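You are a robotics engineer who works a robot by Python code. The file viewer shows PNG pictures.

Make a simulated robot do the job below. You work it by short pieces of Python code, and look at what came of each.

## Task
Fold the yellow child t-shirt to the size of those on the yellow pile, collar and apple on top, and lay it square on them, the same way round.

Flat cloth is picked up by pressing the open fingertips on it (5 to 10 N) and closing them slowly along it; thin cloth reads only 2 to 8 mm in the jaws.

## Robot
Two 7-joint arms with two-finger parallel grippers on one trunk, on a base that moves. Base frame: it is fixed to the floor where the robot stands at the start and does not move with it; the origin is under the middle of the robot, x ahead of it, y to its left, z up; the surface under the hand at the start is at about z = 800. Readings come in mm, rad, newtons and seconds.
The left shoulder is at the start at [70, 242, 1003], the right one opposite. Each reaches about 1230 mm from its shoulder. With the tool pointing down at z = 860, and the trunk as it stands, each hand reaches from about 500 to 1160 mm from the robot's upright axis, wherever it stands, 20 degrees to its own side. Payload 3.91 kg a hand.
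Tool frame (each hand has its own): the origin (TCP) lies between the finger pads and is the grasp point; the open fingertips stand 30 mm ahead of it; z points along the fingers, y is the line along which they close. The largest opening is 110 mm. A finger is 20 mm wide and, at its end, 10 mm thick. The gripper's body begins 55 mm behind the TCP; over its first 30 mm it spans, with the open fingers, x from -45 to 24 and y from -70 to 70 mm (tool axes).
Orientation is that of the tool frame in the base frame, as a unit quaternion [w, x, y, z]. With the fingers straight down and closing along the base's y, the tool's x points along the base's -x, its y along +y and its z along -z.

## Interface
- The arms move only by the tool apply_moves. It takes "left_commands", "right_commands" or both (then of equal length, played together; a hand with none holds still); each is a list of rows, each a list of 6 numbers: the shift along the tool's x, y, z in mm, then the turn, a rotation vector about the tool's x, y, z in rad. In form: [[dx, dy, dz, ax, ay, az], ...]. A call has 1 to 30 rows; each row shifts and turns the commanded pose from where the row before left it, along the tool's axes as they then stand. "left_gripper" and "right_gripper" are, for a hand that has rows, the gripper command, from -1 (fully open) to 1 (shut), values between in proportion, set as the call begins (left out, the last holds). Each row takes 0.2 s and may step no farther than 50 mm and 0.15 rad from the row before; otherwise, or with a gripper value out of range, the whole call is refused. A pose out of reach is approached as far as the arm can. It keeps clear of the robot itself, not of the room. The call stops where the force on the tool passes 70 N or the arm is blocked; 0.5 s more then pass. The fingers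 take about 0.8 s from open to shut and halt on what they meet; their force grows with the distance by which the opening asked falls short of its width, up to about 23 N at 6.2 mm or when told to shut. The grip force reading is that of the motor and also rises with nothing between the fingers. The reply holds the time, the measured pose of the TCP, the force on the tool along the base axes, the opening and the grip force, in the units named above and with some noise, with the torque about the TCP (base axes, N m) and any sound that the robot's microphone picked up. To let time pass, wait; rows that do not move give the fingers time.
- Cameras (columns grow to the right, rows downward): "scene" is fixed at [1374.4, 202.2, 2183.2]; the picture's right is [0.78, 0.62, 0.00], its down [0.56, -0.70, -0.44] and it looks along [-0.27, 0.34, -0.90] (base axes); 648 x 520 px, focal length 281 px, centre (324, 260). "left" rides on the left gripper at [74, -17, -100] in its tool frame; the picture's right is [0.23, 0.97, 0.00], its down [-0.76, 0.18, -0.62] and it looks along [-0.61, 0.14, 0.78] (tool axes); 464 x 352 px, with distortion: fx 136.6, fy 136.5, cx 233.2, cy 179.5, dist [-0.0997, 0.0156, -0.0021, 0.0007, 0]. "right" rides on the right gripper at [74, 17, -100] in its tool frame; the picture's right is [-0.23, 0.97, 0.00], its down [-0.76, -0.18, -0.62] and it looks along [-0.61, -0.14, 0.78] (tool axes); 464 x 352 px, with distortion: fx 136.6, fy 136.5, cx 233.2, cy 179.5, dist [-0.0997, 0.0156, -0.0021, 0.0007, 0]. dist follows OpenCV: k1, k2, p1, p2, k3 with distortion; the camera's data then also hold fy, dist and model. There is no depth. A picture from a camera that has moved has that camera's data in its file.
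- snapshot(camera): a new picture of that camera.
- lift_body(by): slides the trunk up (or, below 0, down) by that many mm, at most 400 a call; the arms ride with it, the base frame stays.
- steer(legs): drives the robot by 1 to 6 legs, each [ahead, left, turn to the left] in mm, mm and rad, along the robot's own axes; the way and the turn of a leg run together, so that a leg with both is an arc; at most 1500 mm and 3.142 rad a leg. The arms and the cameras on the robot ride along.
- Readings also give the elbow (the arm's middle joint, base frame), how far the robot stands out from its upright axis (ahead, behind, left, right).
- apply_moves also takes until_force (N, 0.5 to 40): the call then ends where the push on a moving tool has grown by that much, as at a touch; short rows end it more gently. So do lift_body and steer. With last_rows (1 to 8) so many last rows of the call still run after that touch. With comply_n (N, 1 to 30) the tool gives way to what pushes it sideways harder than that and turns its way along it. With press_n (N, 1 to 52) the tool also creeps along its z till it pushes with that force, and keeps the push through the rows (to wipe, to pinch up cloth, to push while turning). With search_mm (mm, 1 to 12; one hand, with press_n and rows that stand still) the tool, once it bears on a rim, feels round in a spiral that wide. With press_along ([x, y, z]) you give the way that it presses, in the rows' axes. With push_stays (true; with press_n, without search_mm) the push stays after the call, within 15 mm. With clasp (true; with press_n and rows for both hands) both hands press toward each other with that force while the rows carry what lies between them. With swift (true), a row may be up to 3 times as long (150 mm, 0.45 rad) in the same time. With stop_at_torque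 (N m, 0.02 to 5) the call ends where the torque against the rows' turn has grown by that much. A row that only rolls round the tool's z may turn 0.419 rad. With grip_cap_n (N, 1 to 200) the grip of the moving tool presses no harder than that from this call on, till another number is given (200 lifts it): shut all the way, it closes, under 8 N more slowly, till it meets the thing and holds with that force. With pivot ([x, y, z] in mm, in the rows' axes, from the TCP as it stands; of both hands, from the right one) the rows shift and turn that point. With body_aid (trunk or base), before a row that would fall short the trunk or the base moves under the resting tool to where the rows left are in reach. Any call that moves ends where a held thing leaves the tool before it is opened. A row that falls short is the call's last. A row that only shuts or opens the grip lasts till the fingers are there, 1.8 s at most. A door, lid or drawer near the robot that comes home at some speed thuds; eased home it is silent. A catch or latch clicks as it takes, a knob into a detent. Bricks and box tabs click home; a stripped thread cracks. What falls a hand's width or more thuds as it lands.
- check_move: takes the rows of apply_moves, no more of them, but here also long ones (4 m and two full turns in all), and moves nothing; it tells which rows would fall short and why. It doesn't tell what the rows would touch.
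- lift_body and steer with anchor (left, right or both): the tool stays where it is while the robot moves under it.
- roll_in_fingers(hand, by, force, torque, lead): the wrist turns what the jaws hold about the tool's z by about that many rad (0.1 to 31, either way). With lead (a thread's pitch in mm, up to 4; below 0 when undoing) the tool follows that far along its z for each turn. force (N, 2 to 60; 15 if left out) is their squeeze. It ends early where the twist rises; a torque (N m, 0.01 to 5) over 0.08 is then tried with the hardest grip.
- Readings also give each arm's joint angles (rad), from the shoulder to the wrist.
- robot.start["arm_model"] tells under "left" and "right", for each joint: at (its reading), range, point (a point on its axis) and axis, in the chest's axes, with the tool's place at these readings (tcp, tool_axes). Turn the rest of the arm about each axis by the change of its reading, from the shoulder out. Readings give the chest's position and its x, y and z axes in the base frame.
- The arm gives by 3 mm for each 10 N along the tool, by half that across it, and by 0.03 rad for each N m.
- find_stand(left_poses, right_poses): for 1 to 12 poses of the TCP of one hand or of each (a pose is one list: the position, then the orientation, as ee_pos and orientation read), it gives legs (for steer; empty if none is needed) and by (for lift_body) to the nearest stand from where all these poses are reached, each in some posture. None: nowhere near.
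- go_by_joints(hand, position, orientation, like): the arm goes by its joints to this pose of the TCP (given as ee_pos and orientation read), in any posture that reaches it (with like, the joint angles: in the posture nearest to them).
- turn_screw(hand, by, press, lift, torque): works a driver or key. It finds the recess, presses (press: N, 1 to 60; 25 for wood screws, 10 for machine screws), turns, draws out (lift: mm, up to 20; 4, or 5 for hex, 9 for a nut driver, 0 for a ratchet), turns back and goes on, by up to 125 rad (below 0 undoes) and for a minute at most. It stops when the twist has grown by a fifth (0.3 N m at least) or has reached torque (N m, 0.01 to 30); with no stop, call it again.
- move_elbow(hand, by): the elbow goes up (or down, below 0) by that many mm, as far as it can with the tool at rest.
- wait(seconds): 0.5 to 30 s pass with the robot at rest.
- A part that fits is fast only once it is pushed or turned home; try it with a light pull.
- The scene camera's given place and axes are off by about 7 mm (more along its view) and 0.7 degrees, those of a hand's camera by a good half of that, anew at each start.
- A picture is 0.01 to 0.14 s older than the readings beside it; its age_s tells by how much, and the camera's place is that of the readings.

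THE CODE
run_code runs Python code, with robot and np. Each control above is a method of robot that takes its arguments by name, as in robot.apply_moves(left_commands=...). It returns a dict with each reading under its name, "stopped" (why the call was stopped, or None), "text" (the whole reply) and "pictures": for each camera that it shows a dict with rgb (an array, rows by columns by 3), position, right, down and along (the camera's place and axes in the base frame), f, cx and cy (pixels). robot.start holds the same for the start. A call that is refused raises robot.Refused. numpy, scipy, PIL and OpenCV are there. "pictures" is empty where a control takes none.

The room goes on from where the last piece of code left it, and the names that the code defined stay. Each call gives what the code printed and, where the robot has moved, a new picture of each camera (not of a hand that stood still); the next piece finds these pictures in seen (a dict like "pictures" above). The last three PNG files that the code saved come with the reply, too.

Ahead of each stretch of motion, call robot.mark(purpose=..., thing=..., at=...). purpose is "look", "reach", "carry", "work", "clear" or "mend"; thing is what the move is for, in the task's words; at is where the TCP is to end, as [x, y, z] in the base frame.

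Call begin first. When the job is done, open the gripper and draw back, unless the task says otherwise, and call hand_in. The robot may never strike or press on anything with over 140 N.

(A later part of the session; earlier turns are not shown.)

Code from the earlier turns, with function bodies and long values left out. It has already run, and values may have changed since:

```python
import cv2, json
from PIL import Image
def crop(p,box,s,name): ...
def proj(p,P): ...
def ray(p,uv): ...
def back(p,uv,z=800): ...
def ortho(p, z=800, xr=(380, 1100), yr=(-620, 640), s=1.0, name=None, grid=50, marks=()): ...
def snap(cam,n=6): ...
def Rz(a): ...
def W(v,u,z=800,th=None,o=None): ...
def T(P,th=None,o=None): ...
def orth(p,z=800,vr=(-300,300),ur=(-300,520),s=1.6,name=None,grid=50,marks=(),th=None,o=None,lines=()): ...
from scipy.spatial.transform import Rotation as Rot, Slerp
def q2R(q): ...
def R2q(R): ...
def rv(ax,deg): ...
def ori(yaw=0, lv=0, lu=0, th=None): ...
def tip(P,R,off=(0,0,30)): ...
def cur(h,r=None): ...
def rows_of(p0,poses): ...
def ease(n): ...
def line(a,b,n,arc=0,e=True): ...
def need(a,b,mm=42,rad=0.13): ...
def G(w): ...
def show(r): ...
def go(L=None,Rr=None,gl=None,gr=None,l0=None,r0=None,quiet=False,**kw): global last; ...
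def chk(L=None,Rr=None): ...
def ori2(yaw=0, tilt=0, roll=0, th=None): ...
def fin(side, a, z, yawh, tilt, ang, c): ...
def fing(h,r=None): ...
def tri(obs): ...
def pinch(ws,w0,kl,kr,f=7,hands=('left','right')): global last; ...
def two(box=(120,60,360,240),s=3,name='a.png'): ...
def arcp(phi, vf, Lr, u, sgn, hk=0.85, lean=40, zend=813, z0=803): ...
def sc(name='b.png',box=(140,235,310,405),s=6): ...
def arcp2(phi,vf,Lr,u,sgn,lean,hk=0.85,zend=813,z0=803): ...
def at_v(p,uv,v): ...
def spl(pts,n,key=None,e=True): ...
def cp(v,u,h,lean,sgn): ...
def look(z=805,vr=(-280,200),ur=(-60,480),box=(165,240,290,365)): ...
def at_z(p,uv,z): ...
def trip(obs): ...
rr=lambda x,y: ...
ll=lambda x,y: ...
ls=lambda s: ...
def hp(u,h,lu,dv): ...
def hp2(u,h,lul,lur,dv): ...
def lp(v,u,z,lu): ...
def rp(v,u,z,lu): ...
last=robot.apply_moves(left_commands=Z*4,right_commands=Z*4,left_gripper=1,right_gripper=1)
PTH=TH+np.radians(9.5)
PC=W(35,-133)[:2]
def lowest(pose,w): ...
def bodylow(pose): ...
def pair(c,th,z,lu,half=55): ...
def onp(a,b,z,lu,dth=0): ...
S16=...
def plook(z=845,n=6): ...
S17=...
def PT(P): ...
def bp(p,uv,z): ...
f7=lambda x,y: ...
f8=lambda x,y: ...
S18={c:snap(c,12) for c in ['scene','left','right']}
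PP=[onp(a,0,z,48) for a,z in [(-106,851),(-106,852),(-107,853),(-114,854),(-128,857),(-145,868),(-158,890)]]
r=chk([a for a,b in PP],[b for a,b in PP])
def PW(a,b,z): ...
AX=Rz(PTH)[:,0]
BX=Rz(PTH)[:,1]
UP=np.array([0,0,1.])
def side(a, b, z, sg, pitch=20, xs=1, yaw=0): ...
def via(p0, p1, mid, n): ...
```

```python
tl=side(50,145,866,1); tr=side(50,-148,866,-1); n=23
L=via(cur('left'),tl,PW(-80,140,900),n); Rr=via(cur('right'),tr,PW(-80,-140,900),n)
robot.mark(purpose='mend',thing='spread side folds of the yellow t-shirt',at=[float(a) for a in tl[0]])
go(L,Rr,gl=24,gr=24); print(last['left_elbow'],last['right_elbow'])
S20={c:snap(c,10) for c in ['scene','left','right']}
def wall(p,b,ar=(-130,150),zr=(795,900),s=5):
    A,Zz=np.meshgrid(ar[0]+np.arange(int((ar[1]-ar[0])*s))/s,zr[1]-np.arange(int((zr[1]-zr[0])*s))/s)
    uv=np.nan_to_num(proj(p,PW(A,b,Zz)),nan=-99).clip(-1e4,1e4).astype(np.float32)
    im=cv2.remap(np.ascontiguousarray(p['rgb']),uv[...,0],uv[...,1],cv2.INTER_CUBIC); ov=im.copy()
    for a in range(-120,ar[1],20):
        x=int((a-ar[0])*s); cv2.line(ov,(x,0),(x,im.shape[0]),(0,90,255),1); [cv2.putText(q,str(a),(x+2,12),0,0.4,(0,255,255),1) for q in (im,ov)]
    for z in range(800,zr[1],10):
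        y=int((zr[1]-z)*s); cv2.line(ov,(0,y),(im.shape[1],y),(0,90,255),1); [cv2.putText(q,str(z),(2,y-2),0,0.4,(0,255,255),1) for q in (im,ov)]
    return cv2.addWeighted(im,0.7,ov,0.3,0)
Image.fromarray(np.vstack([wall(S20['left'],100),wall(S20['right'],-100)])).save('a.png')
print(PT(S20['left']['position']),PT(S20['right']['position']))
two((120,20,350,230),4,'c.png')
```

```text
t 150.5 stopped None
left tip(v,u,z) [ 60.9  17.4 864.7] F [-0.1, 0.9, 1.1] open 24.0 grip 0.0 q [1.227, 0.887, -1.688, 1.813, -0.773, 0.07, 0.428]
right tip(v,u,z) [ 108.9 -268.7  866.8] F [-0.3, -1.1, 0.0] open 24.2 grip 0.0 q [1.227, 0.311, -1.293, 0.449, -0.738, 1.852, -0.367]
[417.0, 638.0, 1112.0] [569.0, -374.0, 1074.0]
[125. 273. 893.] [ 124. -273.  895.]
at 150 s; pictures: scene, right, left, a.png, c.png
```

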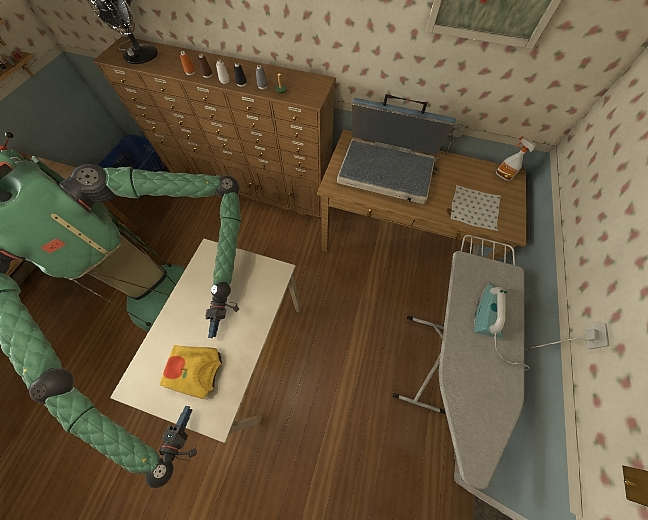

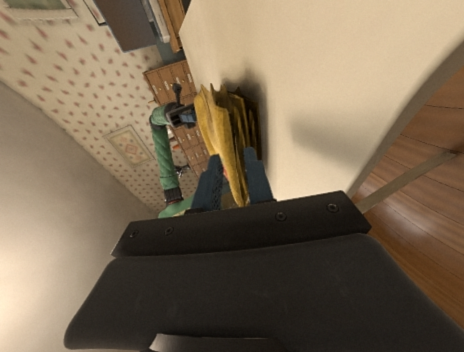

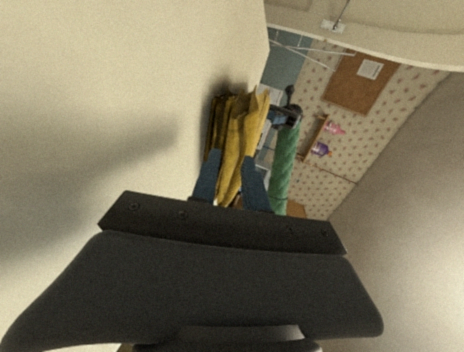

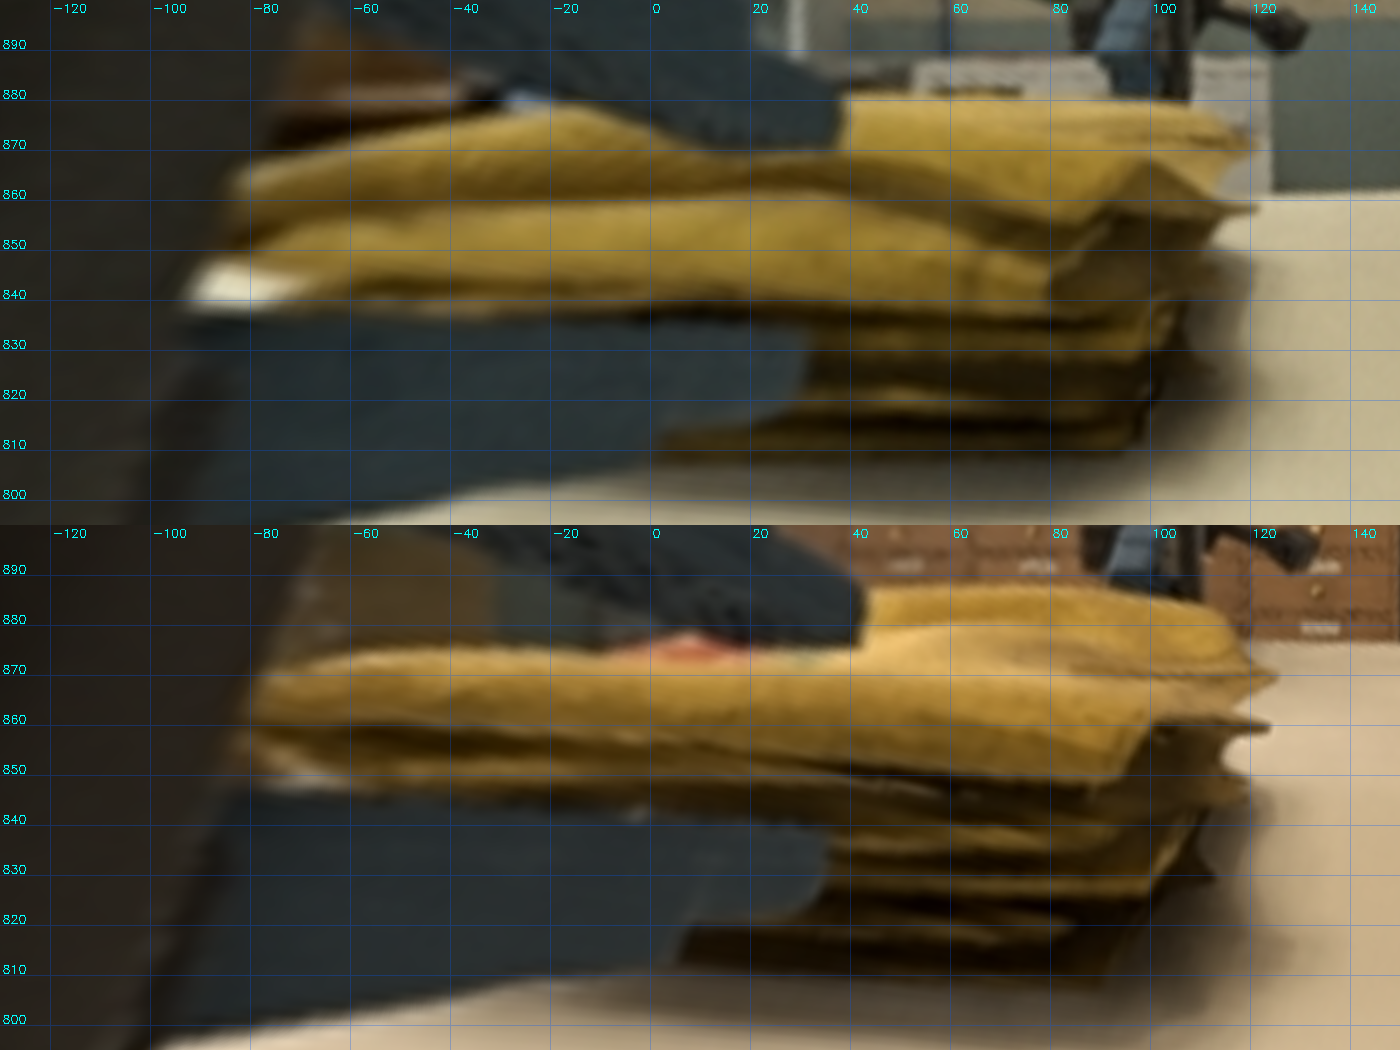

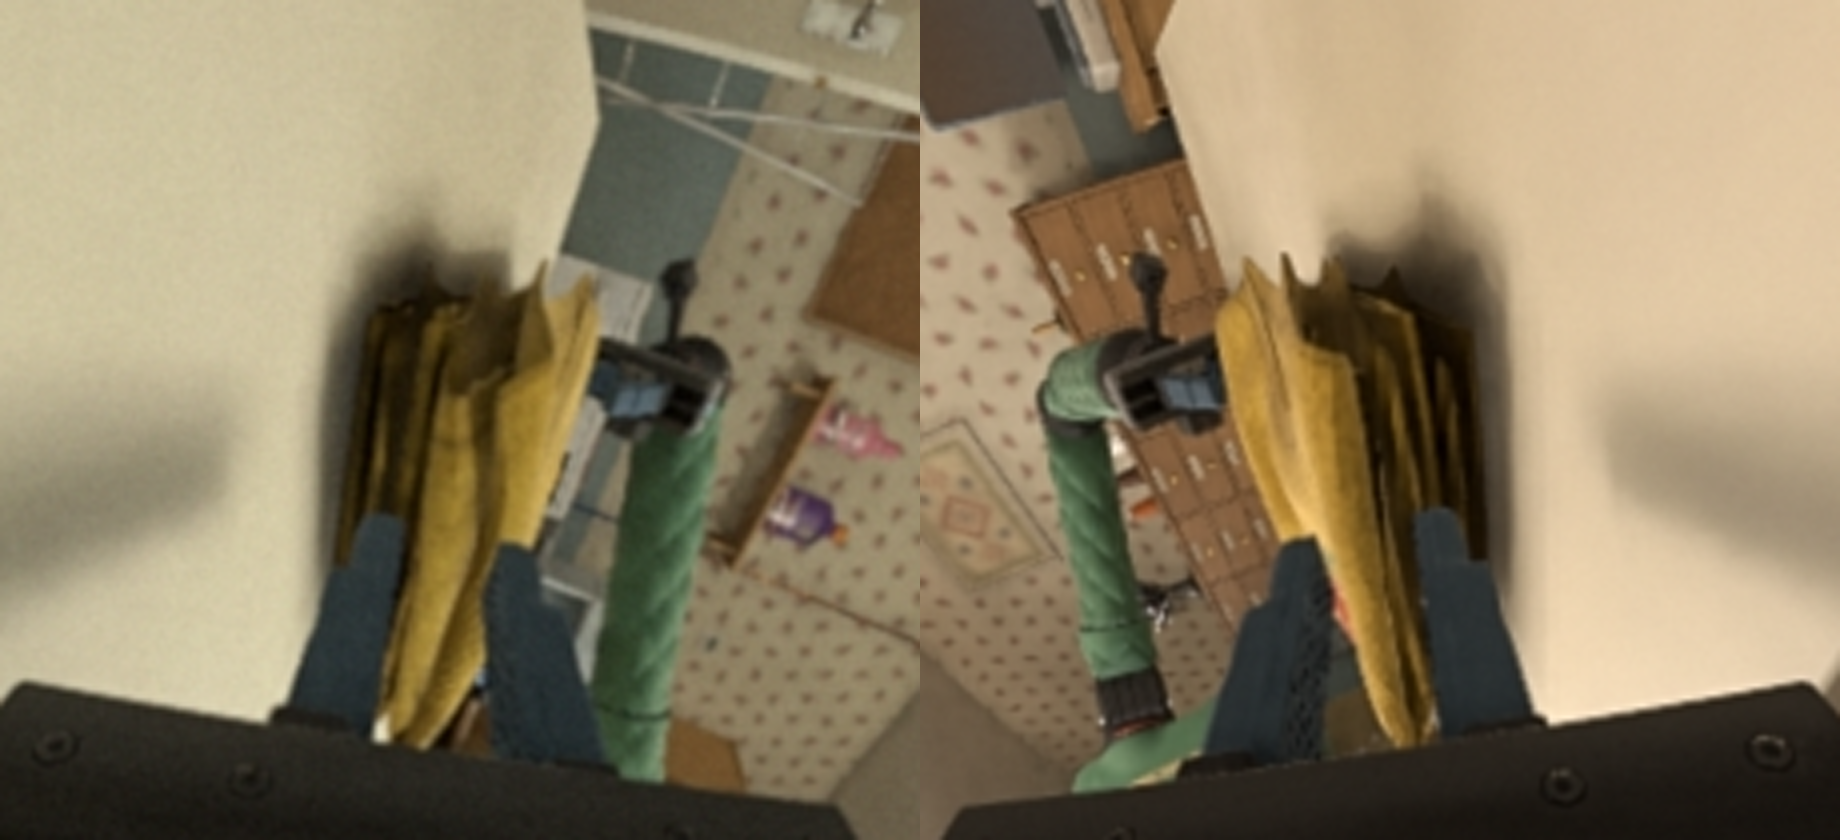

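```python
robot.mark(purpose='mend',thing='tuck in the side folds of the yellow t-shirt',at=[float(a) for a in side(58,84,860,1,14)[0]])
tl=side(58,103,860,1,14); tr=side(66,-104,869,-1,14)
r=chk([tl,side(58,84,860,1,14)],[tr,side(66,-84,853,-1,14)])
if 'every row' in r['text']:
    go(line(cur('left'),tl,5),line(cur('right'),tr,5),gl=30,gr=0)
    two((150,50,330,200),5,'b.png')
    for w,bl,br,zr in [(22,96.5,-97.5,864),(14,90,-91,859),(7,84,-84.5,854)]:
        a=side(58,bl,860,1,14); b=side(66,br,zr,-1,14)
        go(line(cur('left'),a,3),line(cur('right'),b,3),gl=w,quiet=True)
    show(last)
    S21={c:snap(c,8) for c in ['scene','left','right']}
    two((150,50,330,200),5,'c.png')
    ims=[orth(p,z=862,vr=(-150,150),ur=(-135,125),s=2.6,grid=20,th=PTH,o=PC) for p in (S20['scene'],S21['scene'])]
    Image.fromarray(np.hstack(ims)).save('a.png')
```

```text
every row is in reach
t 152.0 stopped None
left tip(v,u,z) [ 76.1 -21.3 860.6] F [-0.3, 0.9, 1.1] open 30.0 grip 0.0 q [1.028, 0.812, -1.445, 1.735, -0.77, 0.103, 0.321]
right tip(v,u,z) [ 118.3 -224.   869.2] F [-0.3, -1.1, -0.5] open 0.0 grip 16.9 q [1.197, 0.276, -1.248, 0.463, -0.684, 1.843, -0.328]
t 156.4 stopped None
left tip(v,u,z) [ 78.6 -41.2 860.2] F [-0.2, 1.3, 1.0] open 6.4 grip 0.1 q [1.045, 0.777, -1.461, 1.705, -0.768, 0.105, 0.326]
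right tip(v,u,z) [ 114.6 -207.7  856. ] F [0.4, -3.6, 4.5] open 0.0 grip 17.1 q [1.173, 0.283, -1.244, 0.508, -0.686, 1.81, -0.326]
at 156 s; pictures: scene, right, left, b.png, c.png, a.png
```

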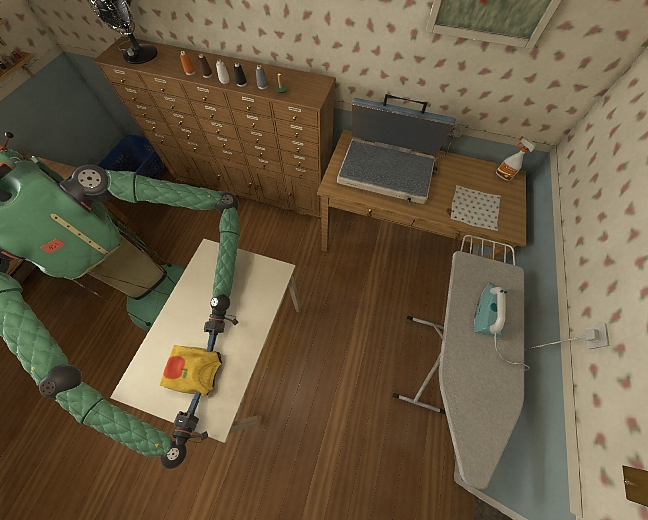

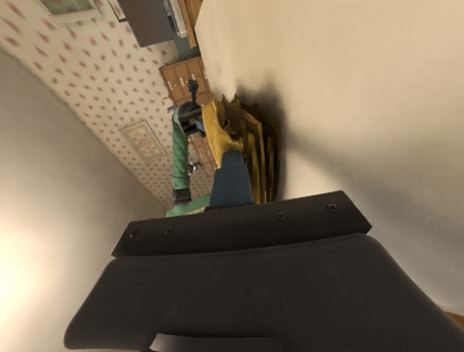

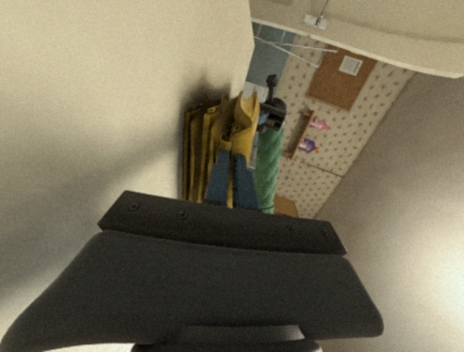

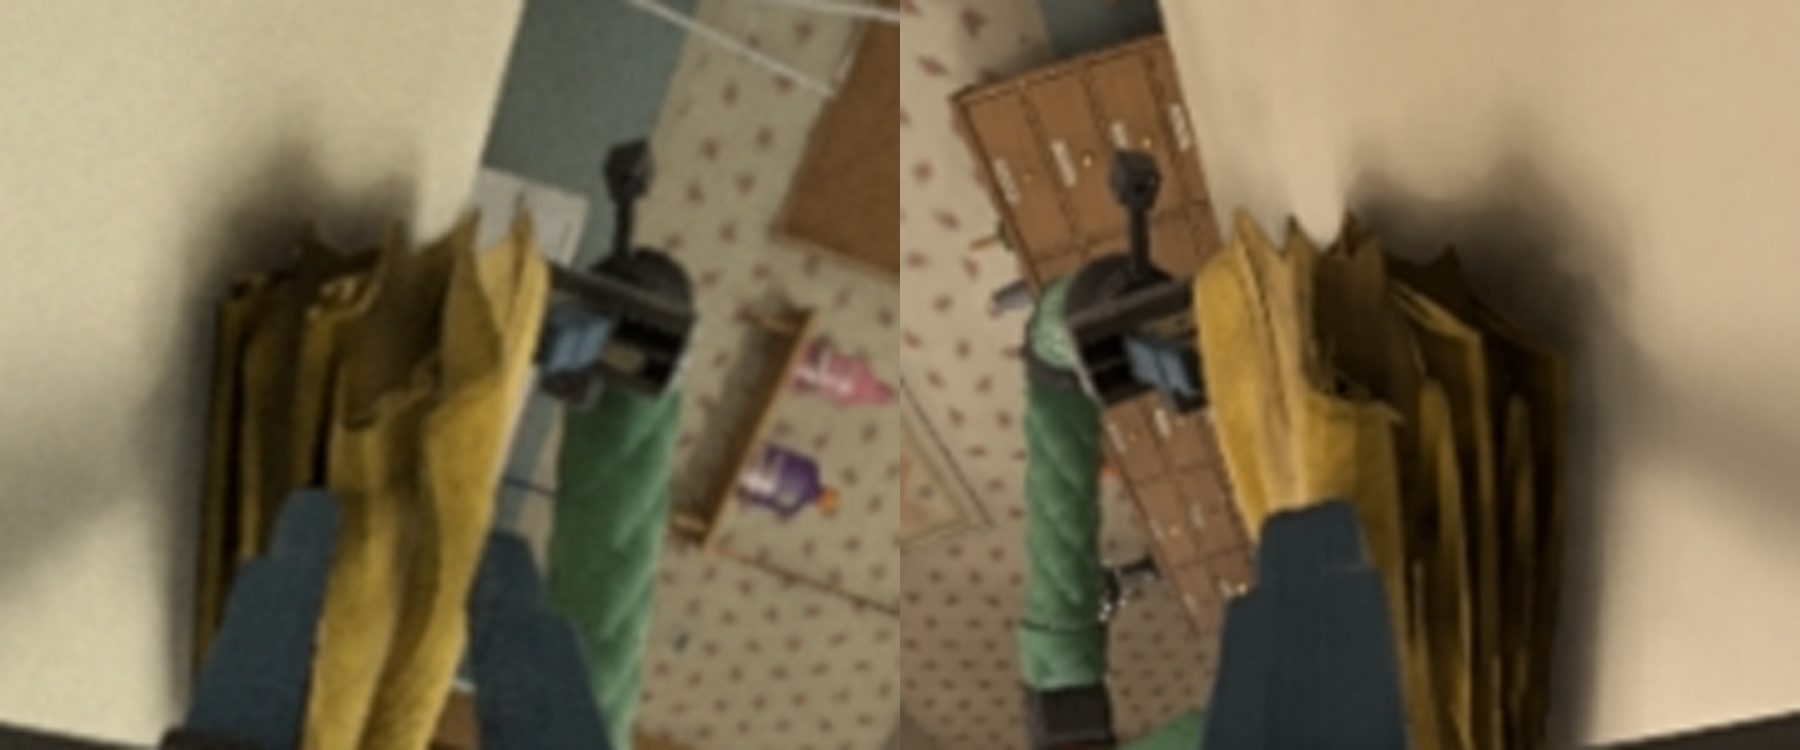

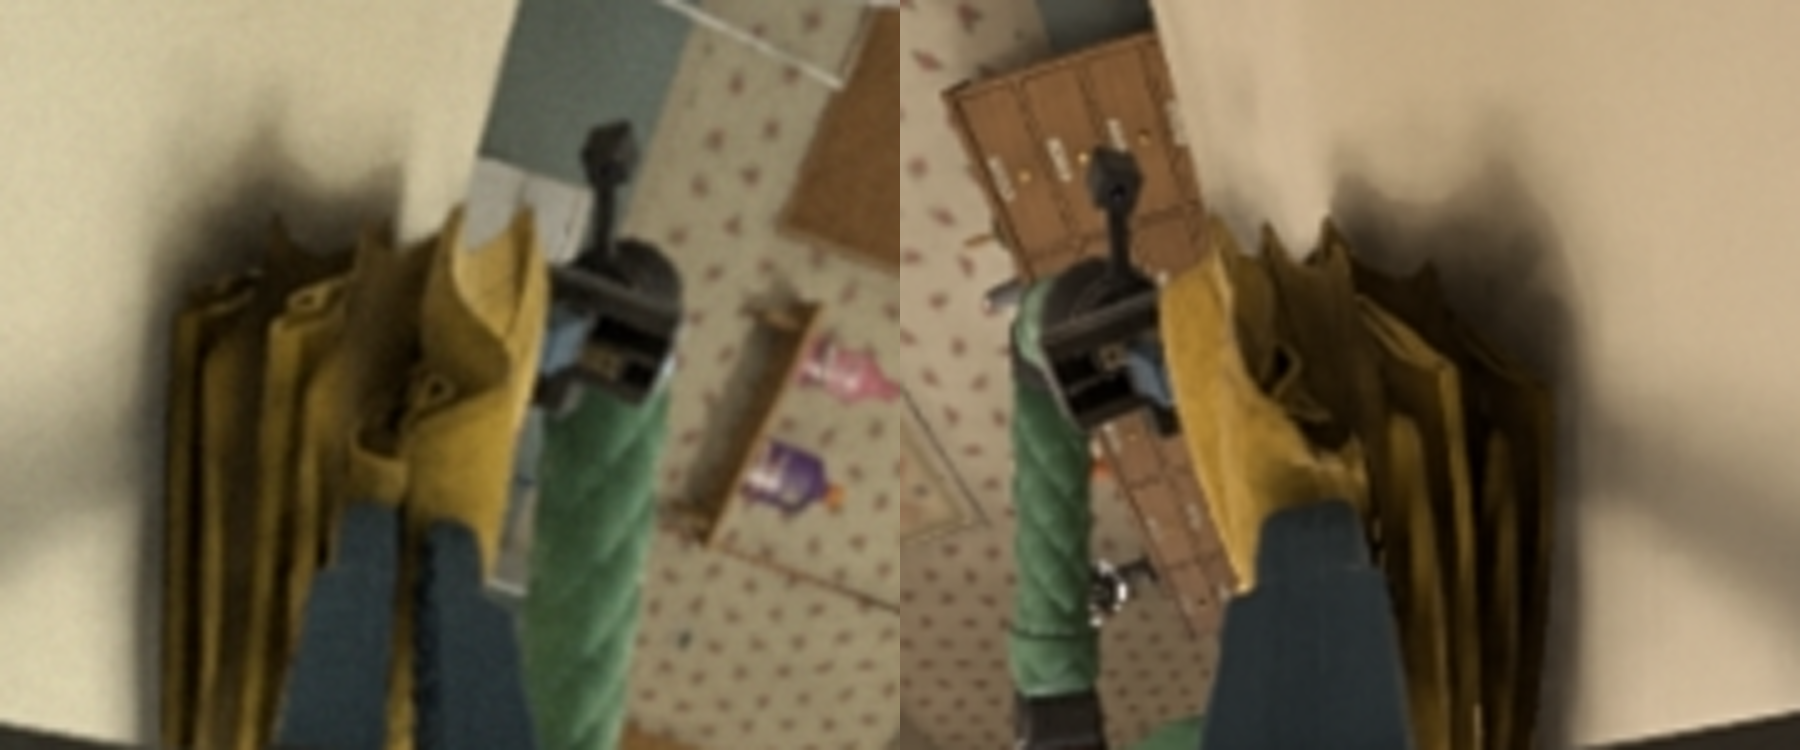

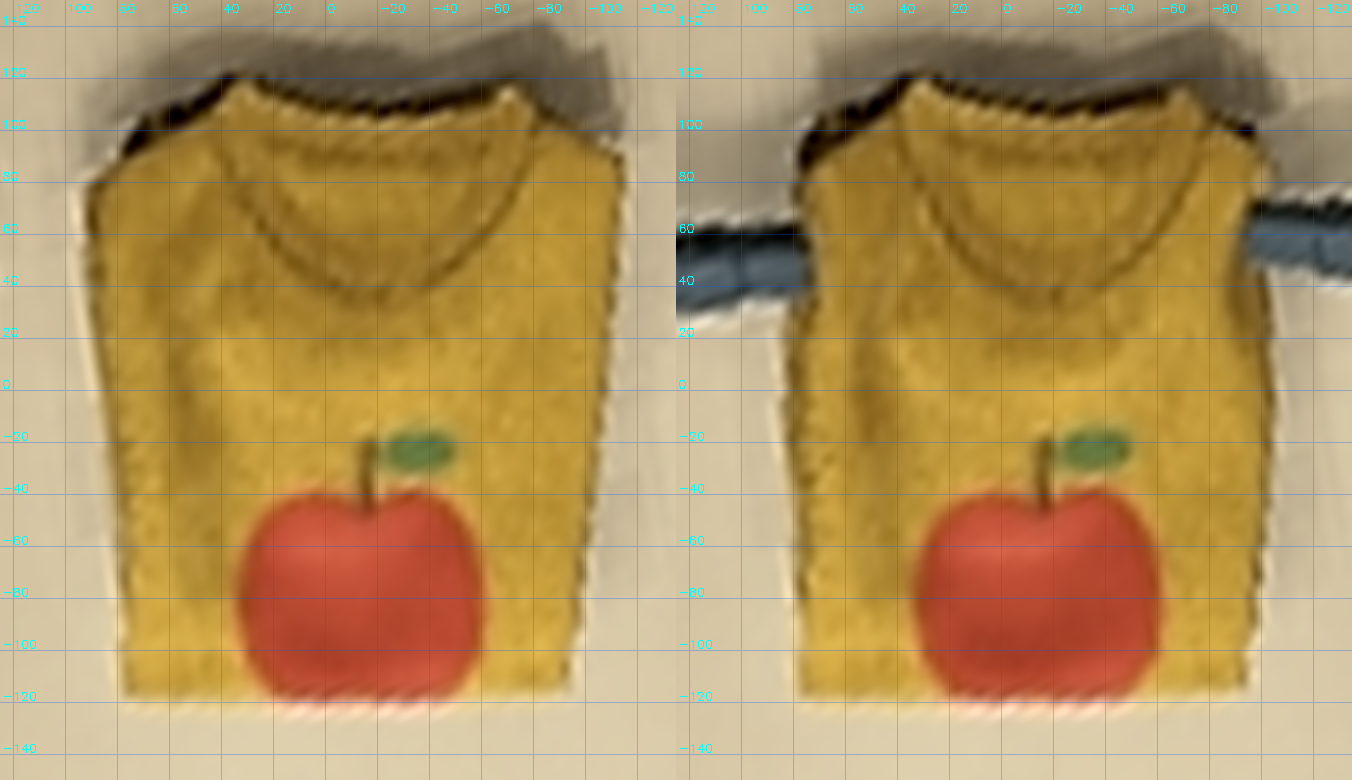

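```python
print(cur('left'), cur('right'))
print(PT(cur('left')[0]), PT(cur('right')[0]))
```

```text
(array([839.6,  59.8, 867.5]), array([[ 8.69863432e-01,  1.19527587e-01,  4.78592484e-01],
       [ 4.93292615e-01, -2.10926270e-01, -8.43903137e-01],
       [ 7.80219242e-05,  9.70166617e-01, -2.42439125e-01]])) (array([ 959.8, -134.6,  863.1]), array([[ 0.86595216,  0.12260188, -0.48486662],
       [ 0.50010255, -0.20271662,  0.84190463],
       [ 0.00492857, -0.97153217, -0.2368564 ]]))
[ 58. 112. 868.] [  66. -116.  863.]
at 156 s; pictures: none, as the robot has not moved
```

```python
pl=side(58,135,866,1,14); pr=side(66,-135,866,-1,14)
robot.mark(purpose='clear',thing='yellow child t-shirt',at=[float(x) for x in pl[0]])
go(line(cur('left'),pl,7),line(cur('right'),pr,7))
S=snap('scene',8)
orth(S,z=862,vr=(-150,150),ur=(-135,125),s=2.6,grid=20,th=PTH,o=PC,name='a.png')
crop(S,(140,310,260,430),8,'b.png')
```

```text
t 158.3 stopped None
left tip(v,u,z) [ 73.2 -11.1 863.8] F [-0.1, 1.0, 0.8] open 6.4 grip 0.2 q [1.021, 0.829, -1.436, 1.749, -0.764, 0.119, 0.314]
right tip(v,u,z) [ 117.4 -225.7  858.5] F [-0.2, -1.1, 0.1] open 0.0 grip 16.9 q [1.196, 0.253, -1.248, 0.408, -0.695, 1.868, -0.361]
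at 158 s; pictures: scene, right, left, a.png, b.png
```

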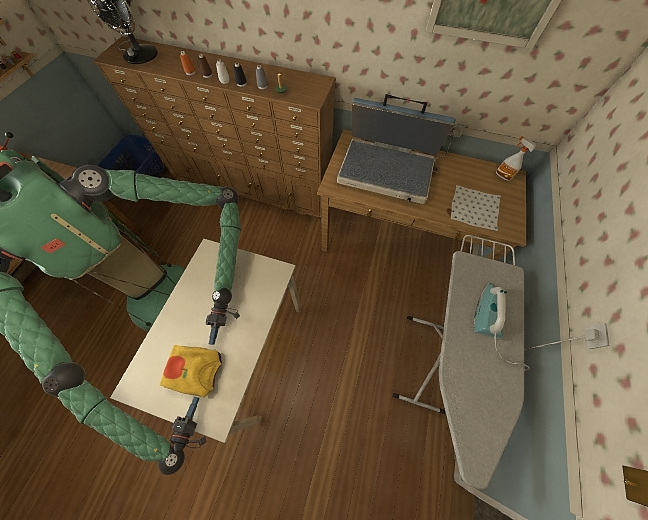

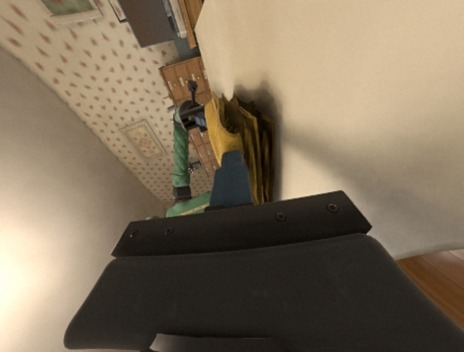

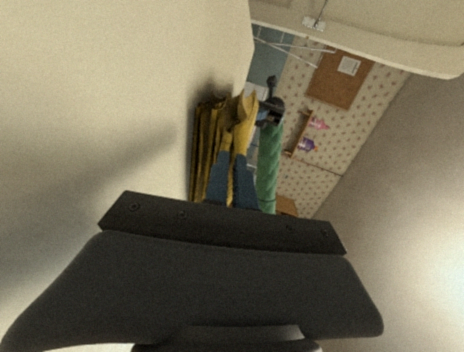

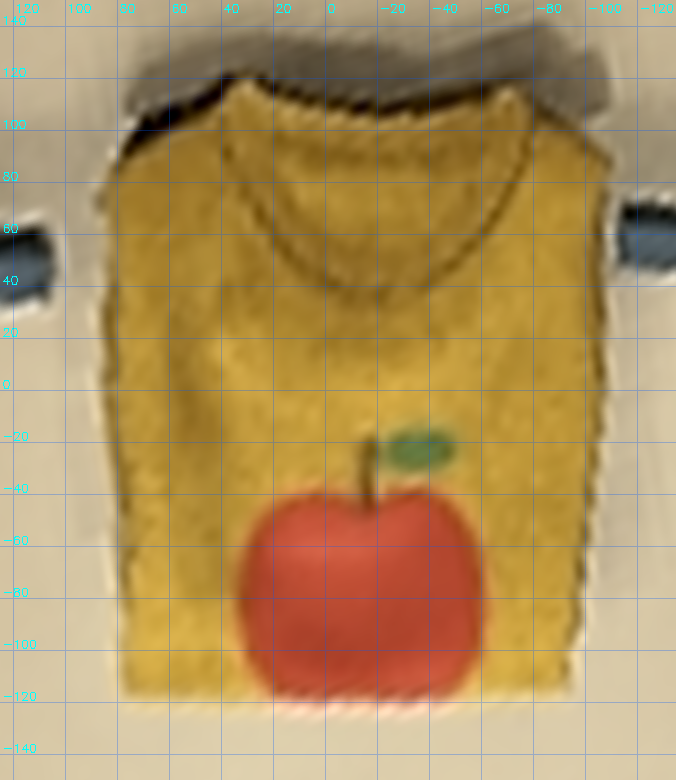

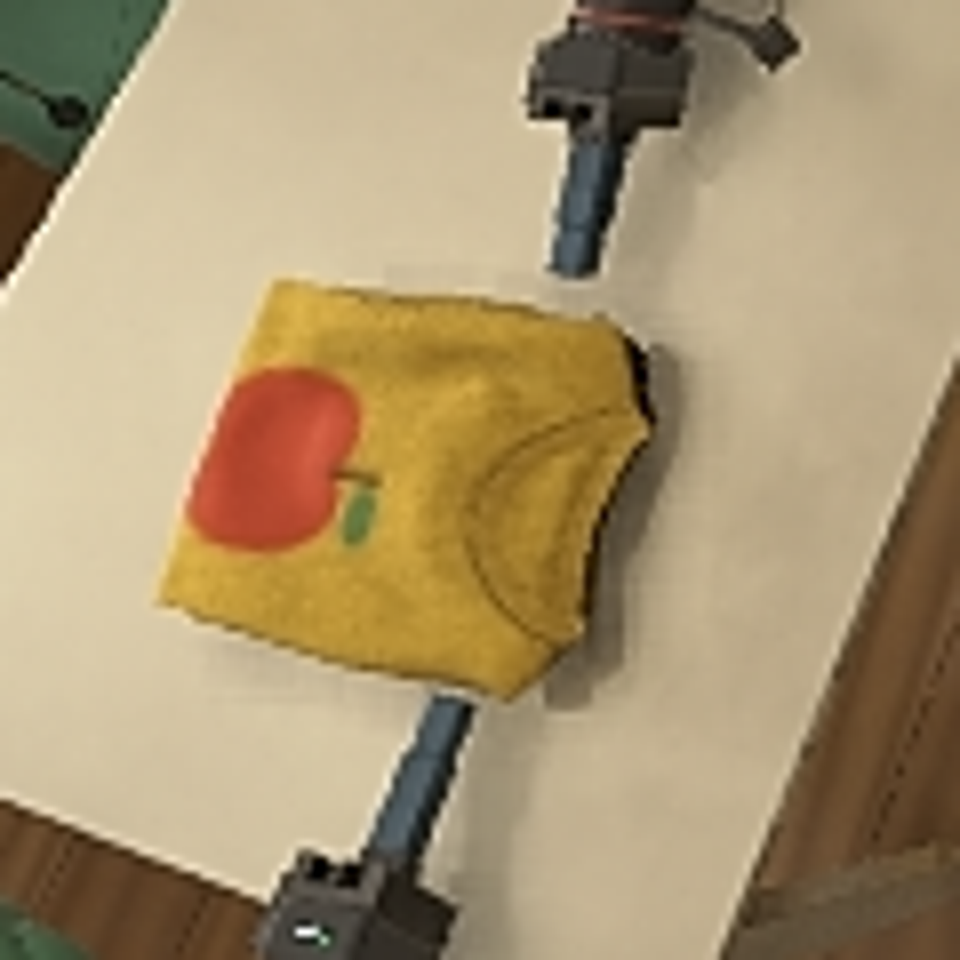

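```python
print(PT(cur('left')[0]), PT(cur('right')[0]))
S=plook(862,8)
```

```text
[ 58. 143. 871.] [  66. -134.  866.]
at 158 s; pictures: b.png, c.png, a.png
```

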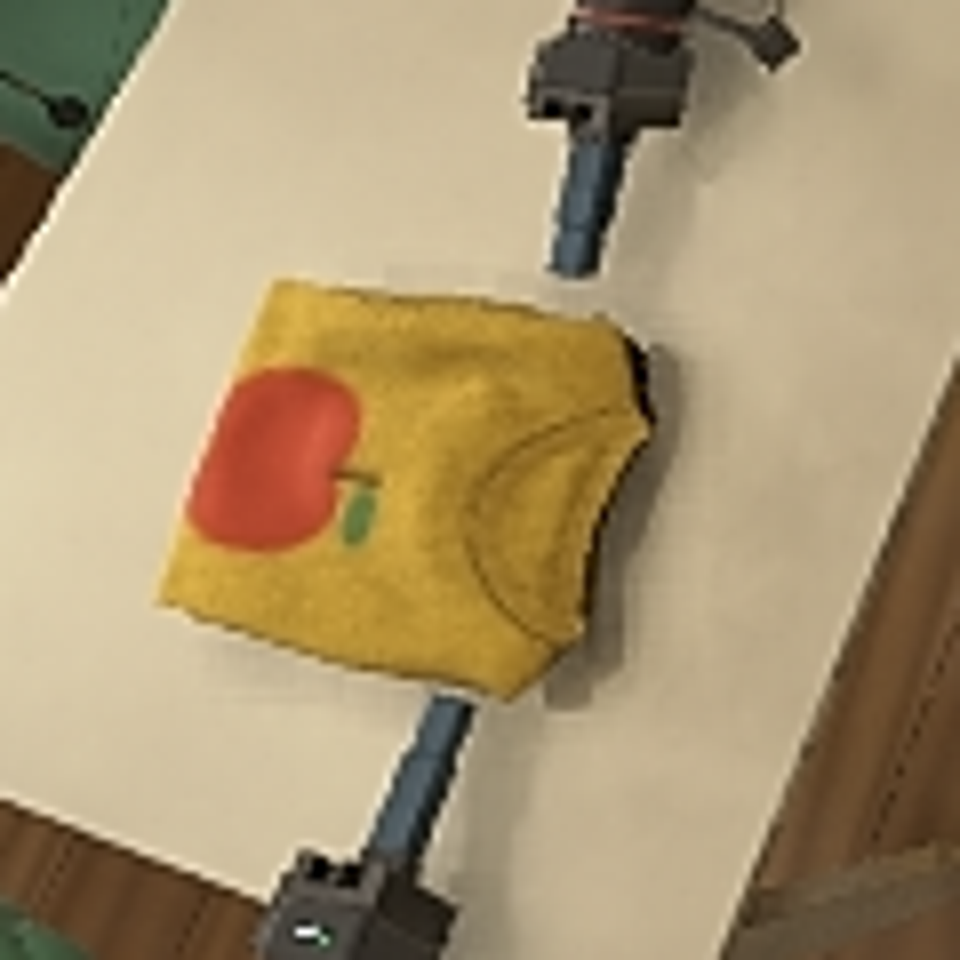

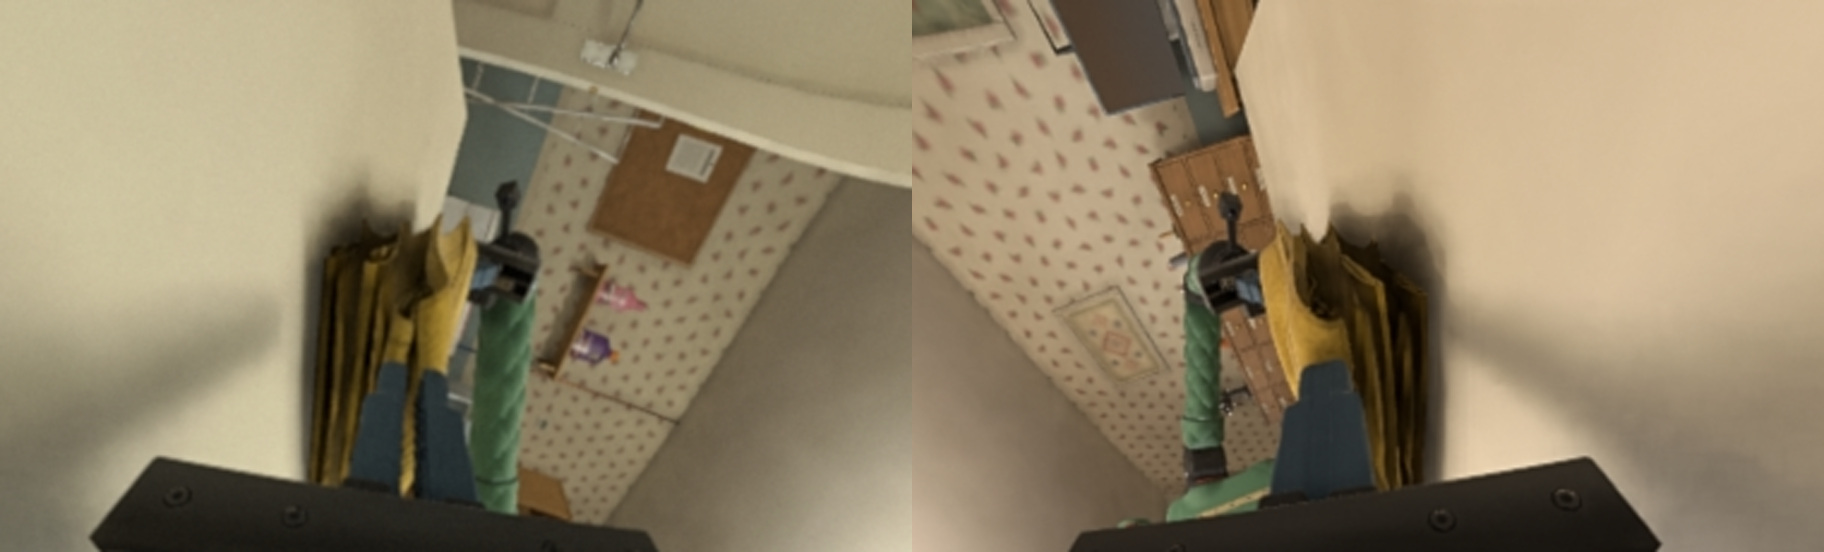

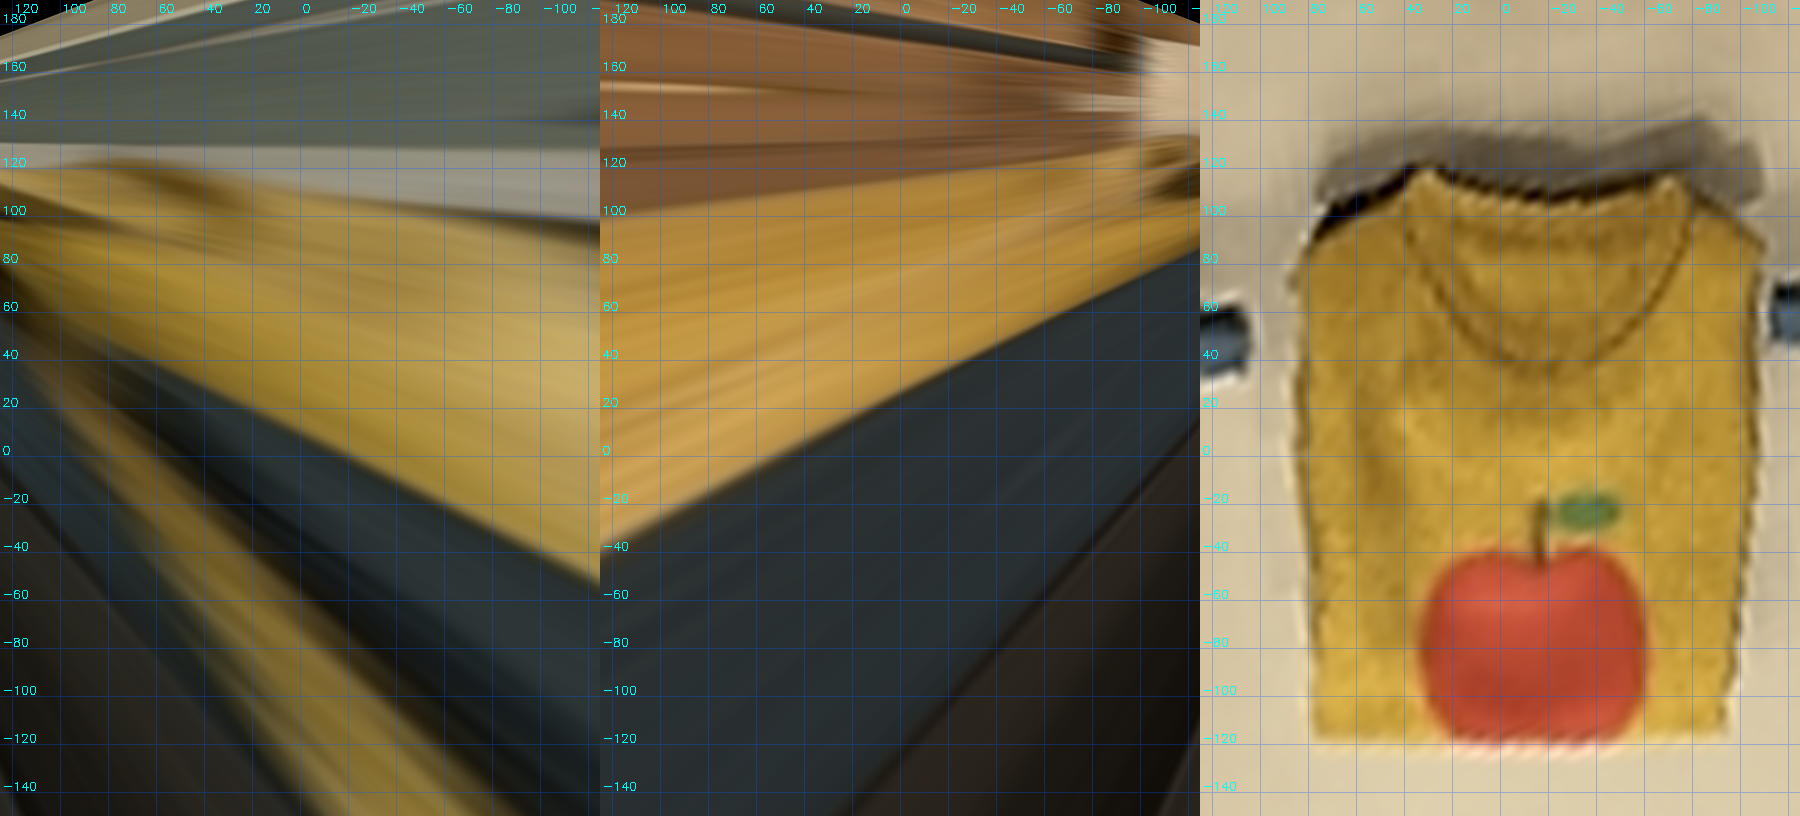

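```python
Image.fromarray(np.vstack([wall(S['left'],92),wall(S['right'],-95)])).save('a.png')
def rotv(p,box,k,s=6):
    im=p['rgb'][box[1]:box[3],box[0]:box[2]]
    return cv2.resize(np.ascontiguousarray(np.rot90(im,k)),None,fx=s,fy=s,interpolation=cv2.INTER_CUBIC)
L_=rotv(S['left'],(175,70,285,220),1,7); R_=rotv(S['right'],(180,70,290,220),3,7)
g=lambda im:(255*(im/255.)**0.7).astype(np.uint8)
Image.fromarray(g(L_)).save('b.png'); Image.fromarray(g(R_)).save('c.png')
print(PT(S['left']['position']),PT(S['right']['position']))
```

```text
[132. 245. 880.] [ 140. -234.  874.]
at 158 s; pictures: a.png, b.png, c.png
```

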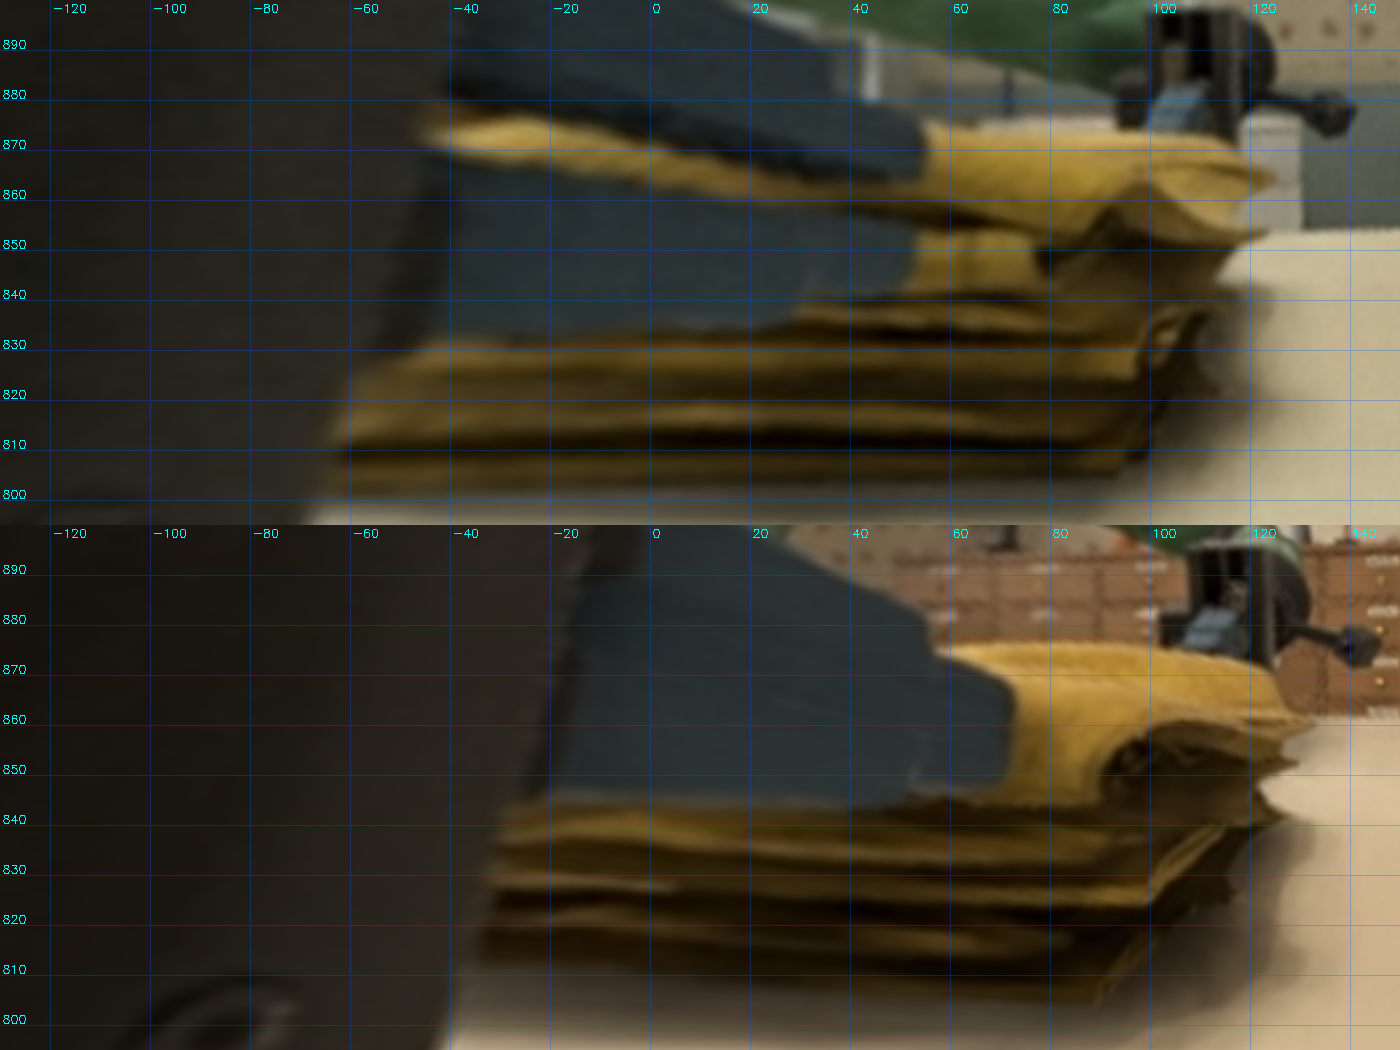

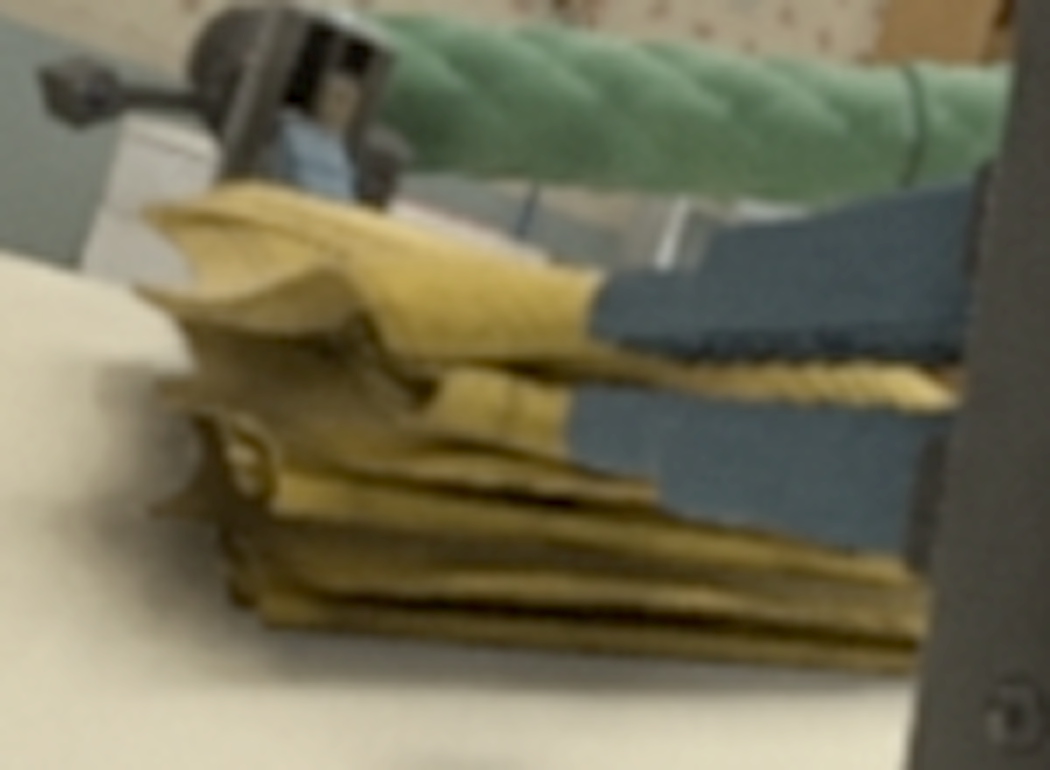

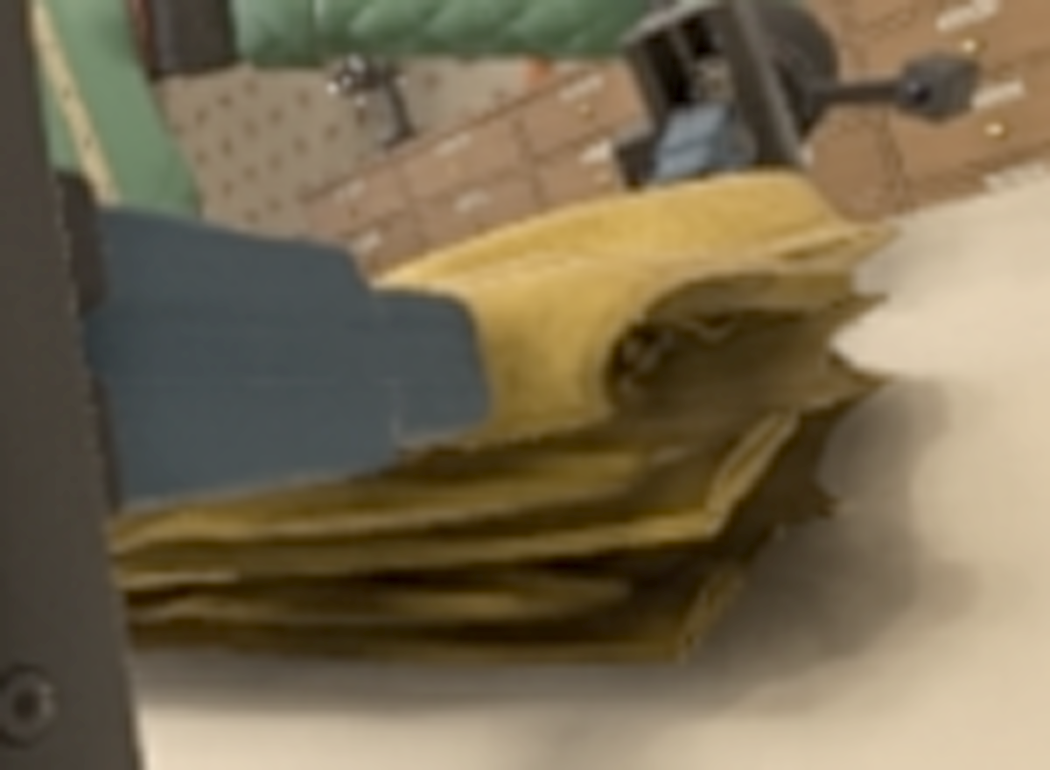

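```python
def outline(p,z):
    s=2; im=orth(p,z=z,vr=(-150,150),ur=(-135,125),s=s,grid=0,th=PTH,o=PC).astype(float)
    # blue/red ratio separates yellow & red from the table
    q=im[...,2]/(im[...,0]+8)
    bg=np.median(q[-20:]); fg=np.median(q[200:300,120:160])
    m=(q<(bg+fg)/2).astype(np.uint8)
    n,lab=cv2.connectedComponents(m); m=(lab==lab[300,260]).astype(np.uint8)
    cs,_=cv2.findContours(m,cv2.RETR_EXTERNAL,cv2.CHAIN_APPROX_NONE); c=max(cs,key=len)
    cv2.drawContours(m,[c],0,1,-1)
    rr,cc=np.nonzero(m); a=150-rr/s; b=125-cc/s
    print('a',a.min(),a.max(),'b',b.min(),b.max(),'centroid',a.mean().round(1),b.mean().round(1),'area',m.sum()/s/s)
    for a0 in range(-100,101,20):
        k=np.abs(a-a0)<1; print(a0,b[k].max(),b[k].min(),b[k].max()-b[k].min())
    print(cv2.minAreaRect(c))
    return im.astype(np.uint8),c
p0=robot.start['pictures']['scene']
i0,c0=outline(p0,832); i1,c1=outline(S['scene'],855)
i2=i1.copy(); cv2.drawContours(i2,[c0],0,(0,0,255),1); cv2.drawContours(i2,[c1],0,(255,0,255),1)
Image.fromarray(np.hstack([i0,i2])).resize((1560,900)).save('a.png')
```

```text
a -115.0 111.5 b -100.0 82.0 centroid -4.4 -9.4 area 38410.25
-100 78.5 -99.5 178.0
-80 79.0 -97.5 176.5
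-60 78.0 -97.5 175.5
-40 80.0 -98.5 178.5
-20 80.0 -98.5 178.5
0 81.5 -99.0 180.5
20 81.0 -99.5 180.5
40 81.5 -99.0 180.5
60 81.0 -98.5 179.5
80 81.0 -99.0 180.0
100 58.0 -74.0 132.0
((267.8863220214844, 303.7524719238281), (363.8310852050781, 452.76715087890625), 0.2264643758535385)
a -123.5 121.5 b -110.5 87.5 centroid -3.4 -10.9 area 43441.75
-100 78.0 -95.5 173.5
-80 79.0 -98.5 177.5
-60 80.0 -101.5 181.5
-40 81.0 -103.5 184.5
-20 84.0 -106.5 190.5
0 85.5 -108.0 193.5
20 86.0 -107.5 193.5
40 83.5 -107.0 190.5
60 84.0 -107.0 191.0
80 83.5 -109.0 192.5
100 71.5 -97.5 169.0
((269.95172119140625, 303.24786376953125), (395.4044494628906, 489.3917541503906), 1.1070270538330078)
at 158 s; pictures: a.png
```

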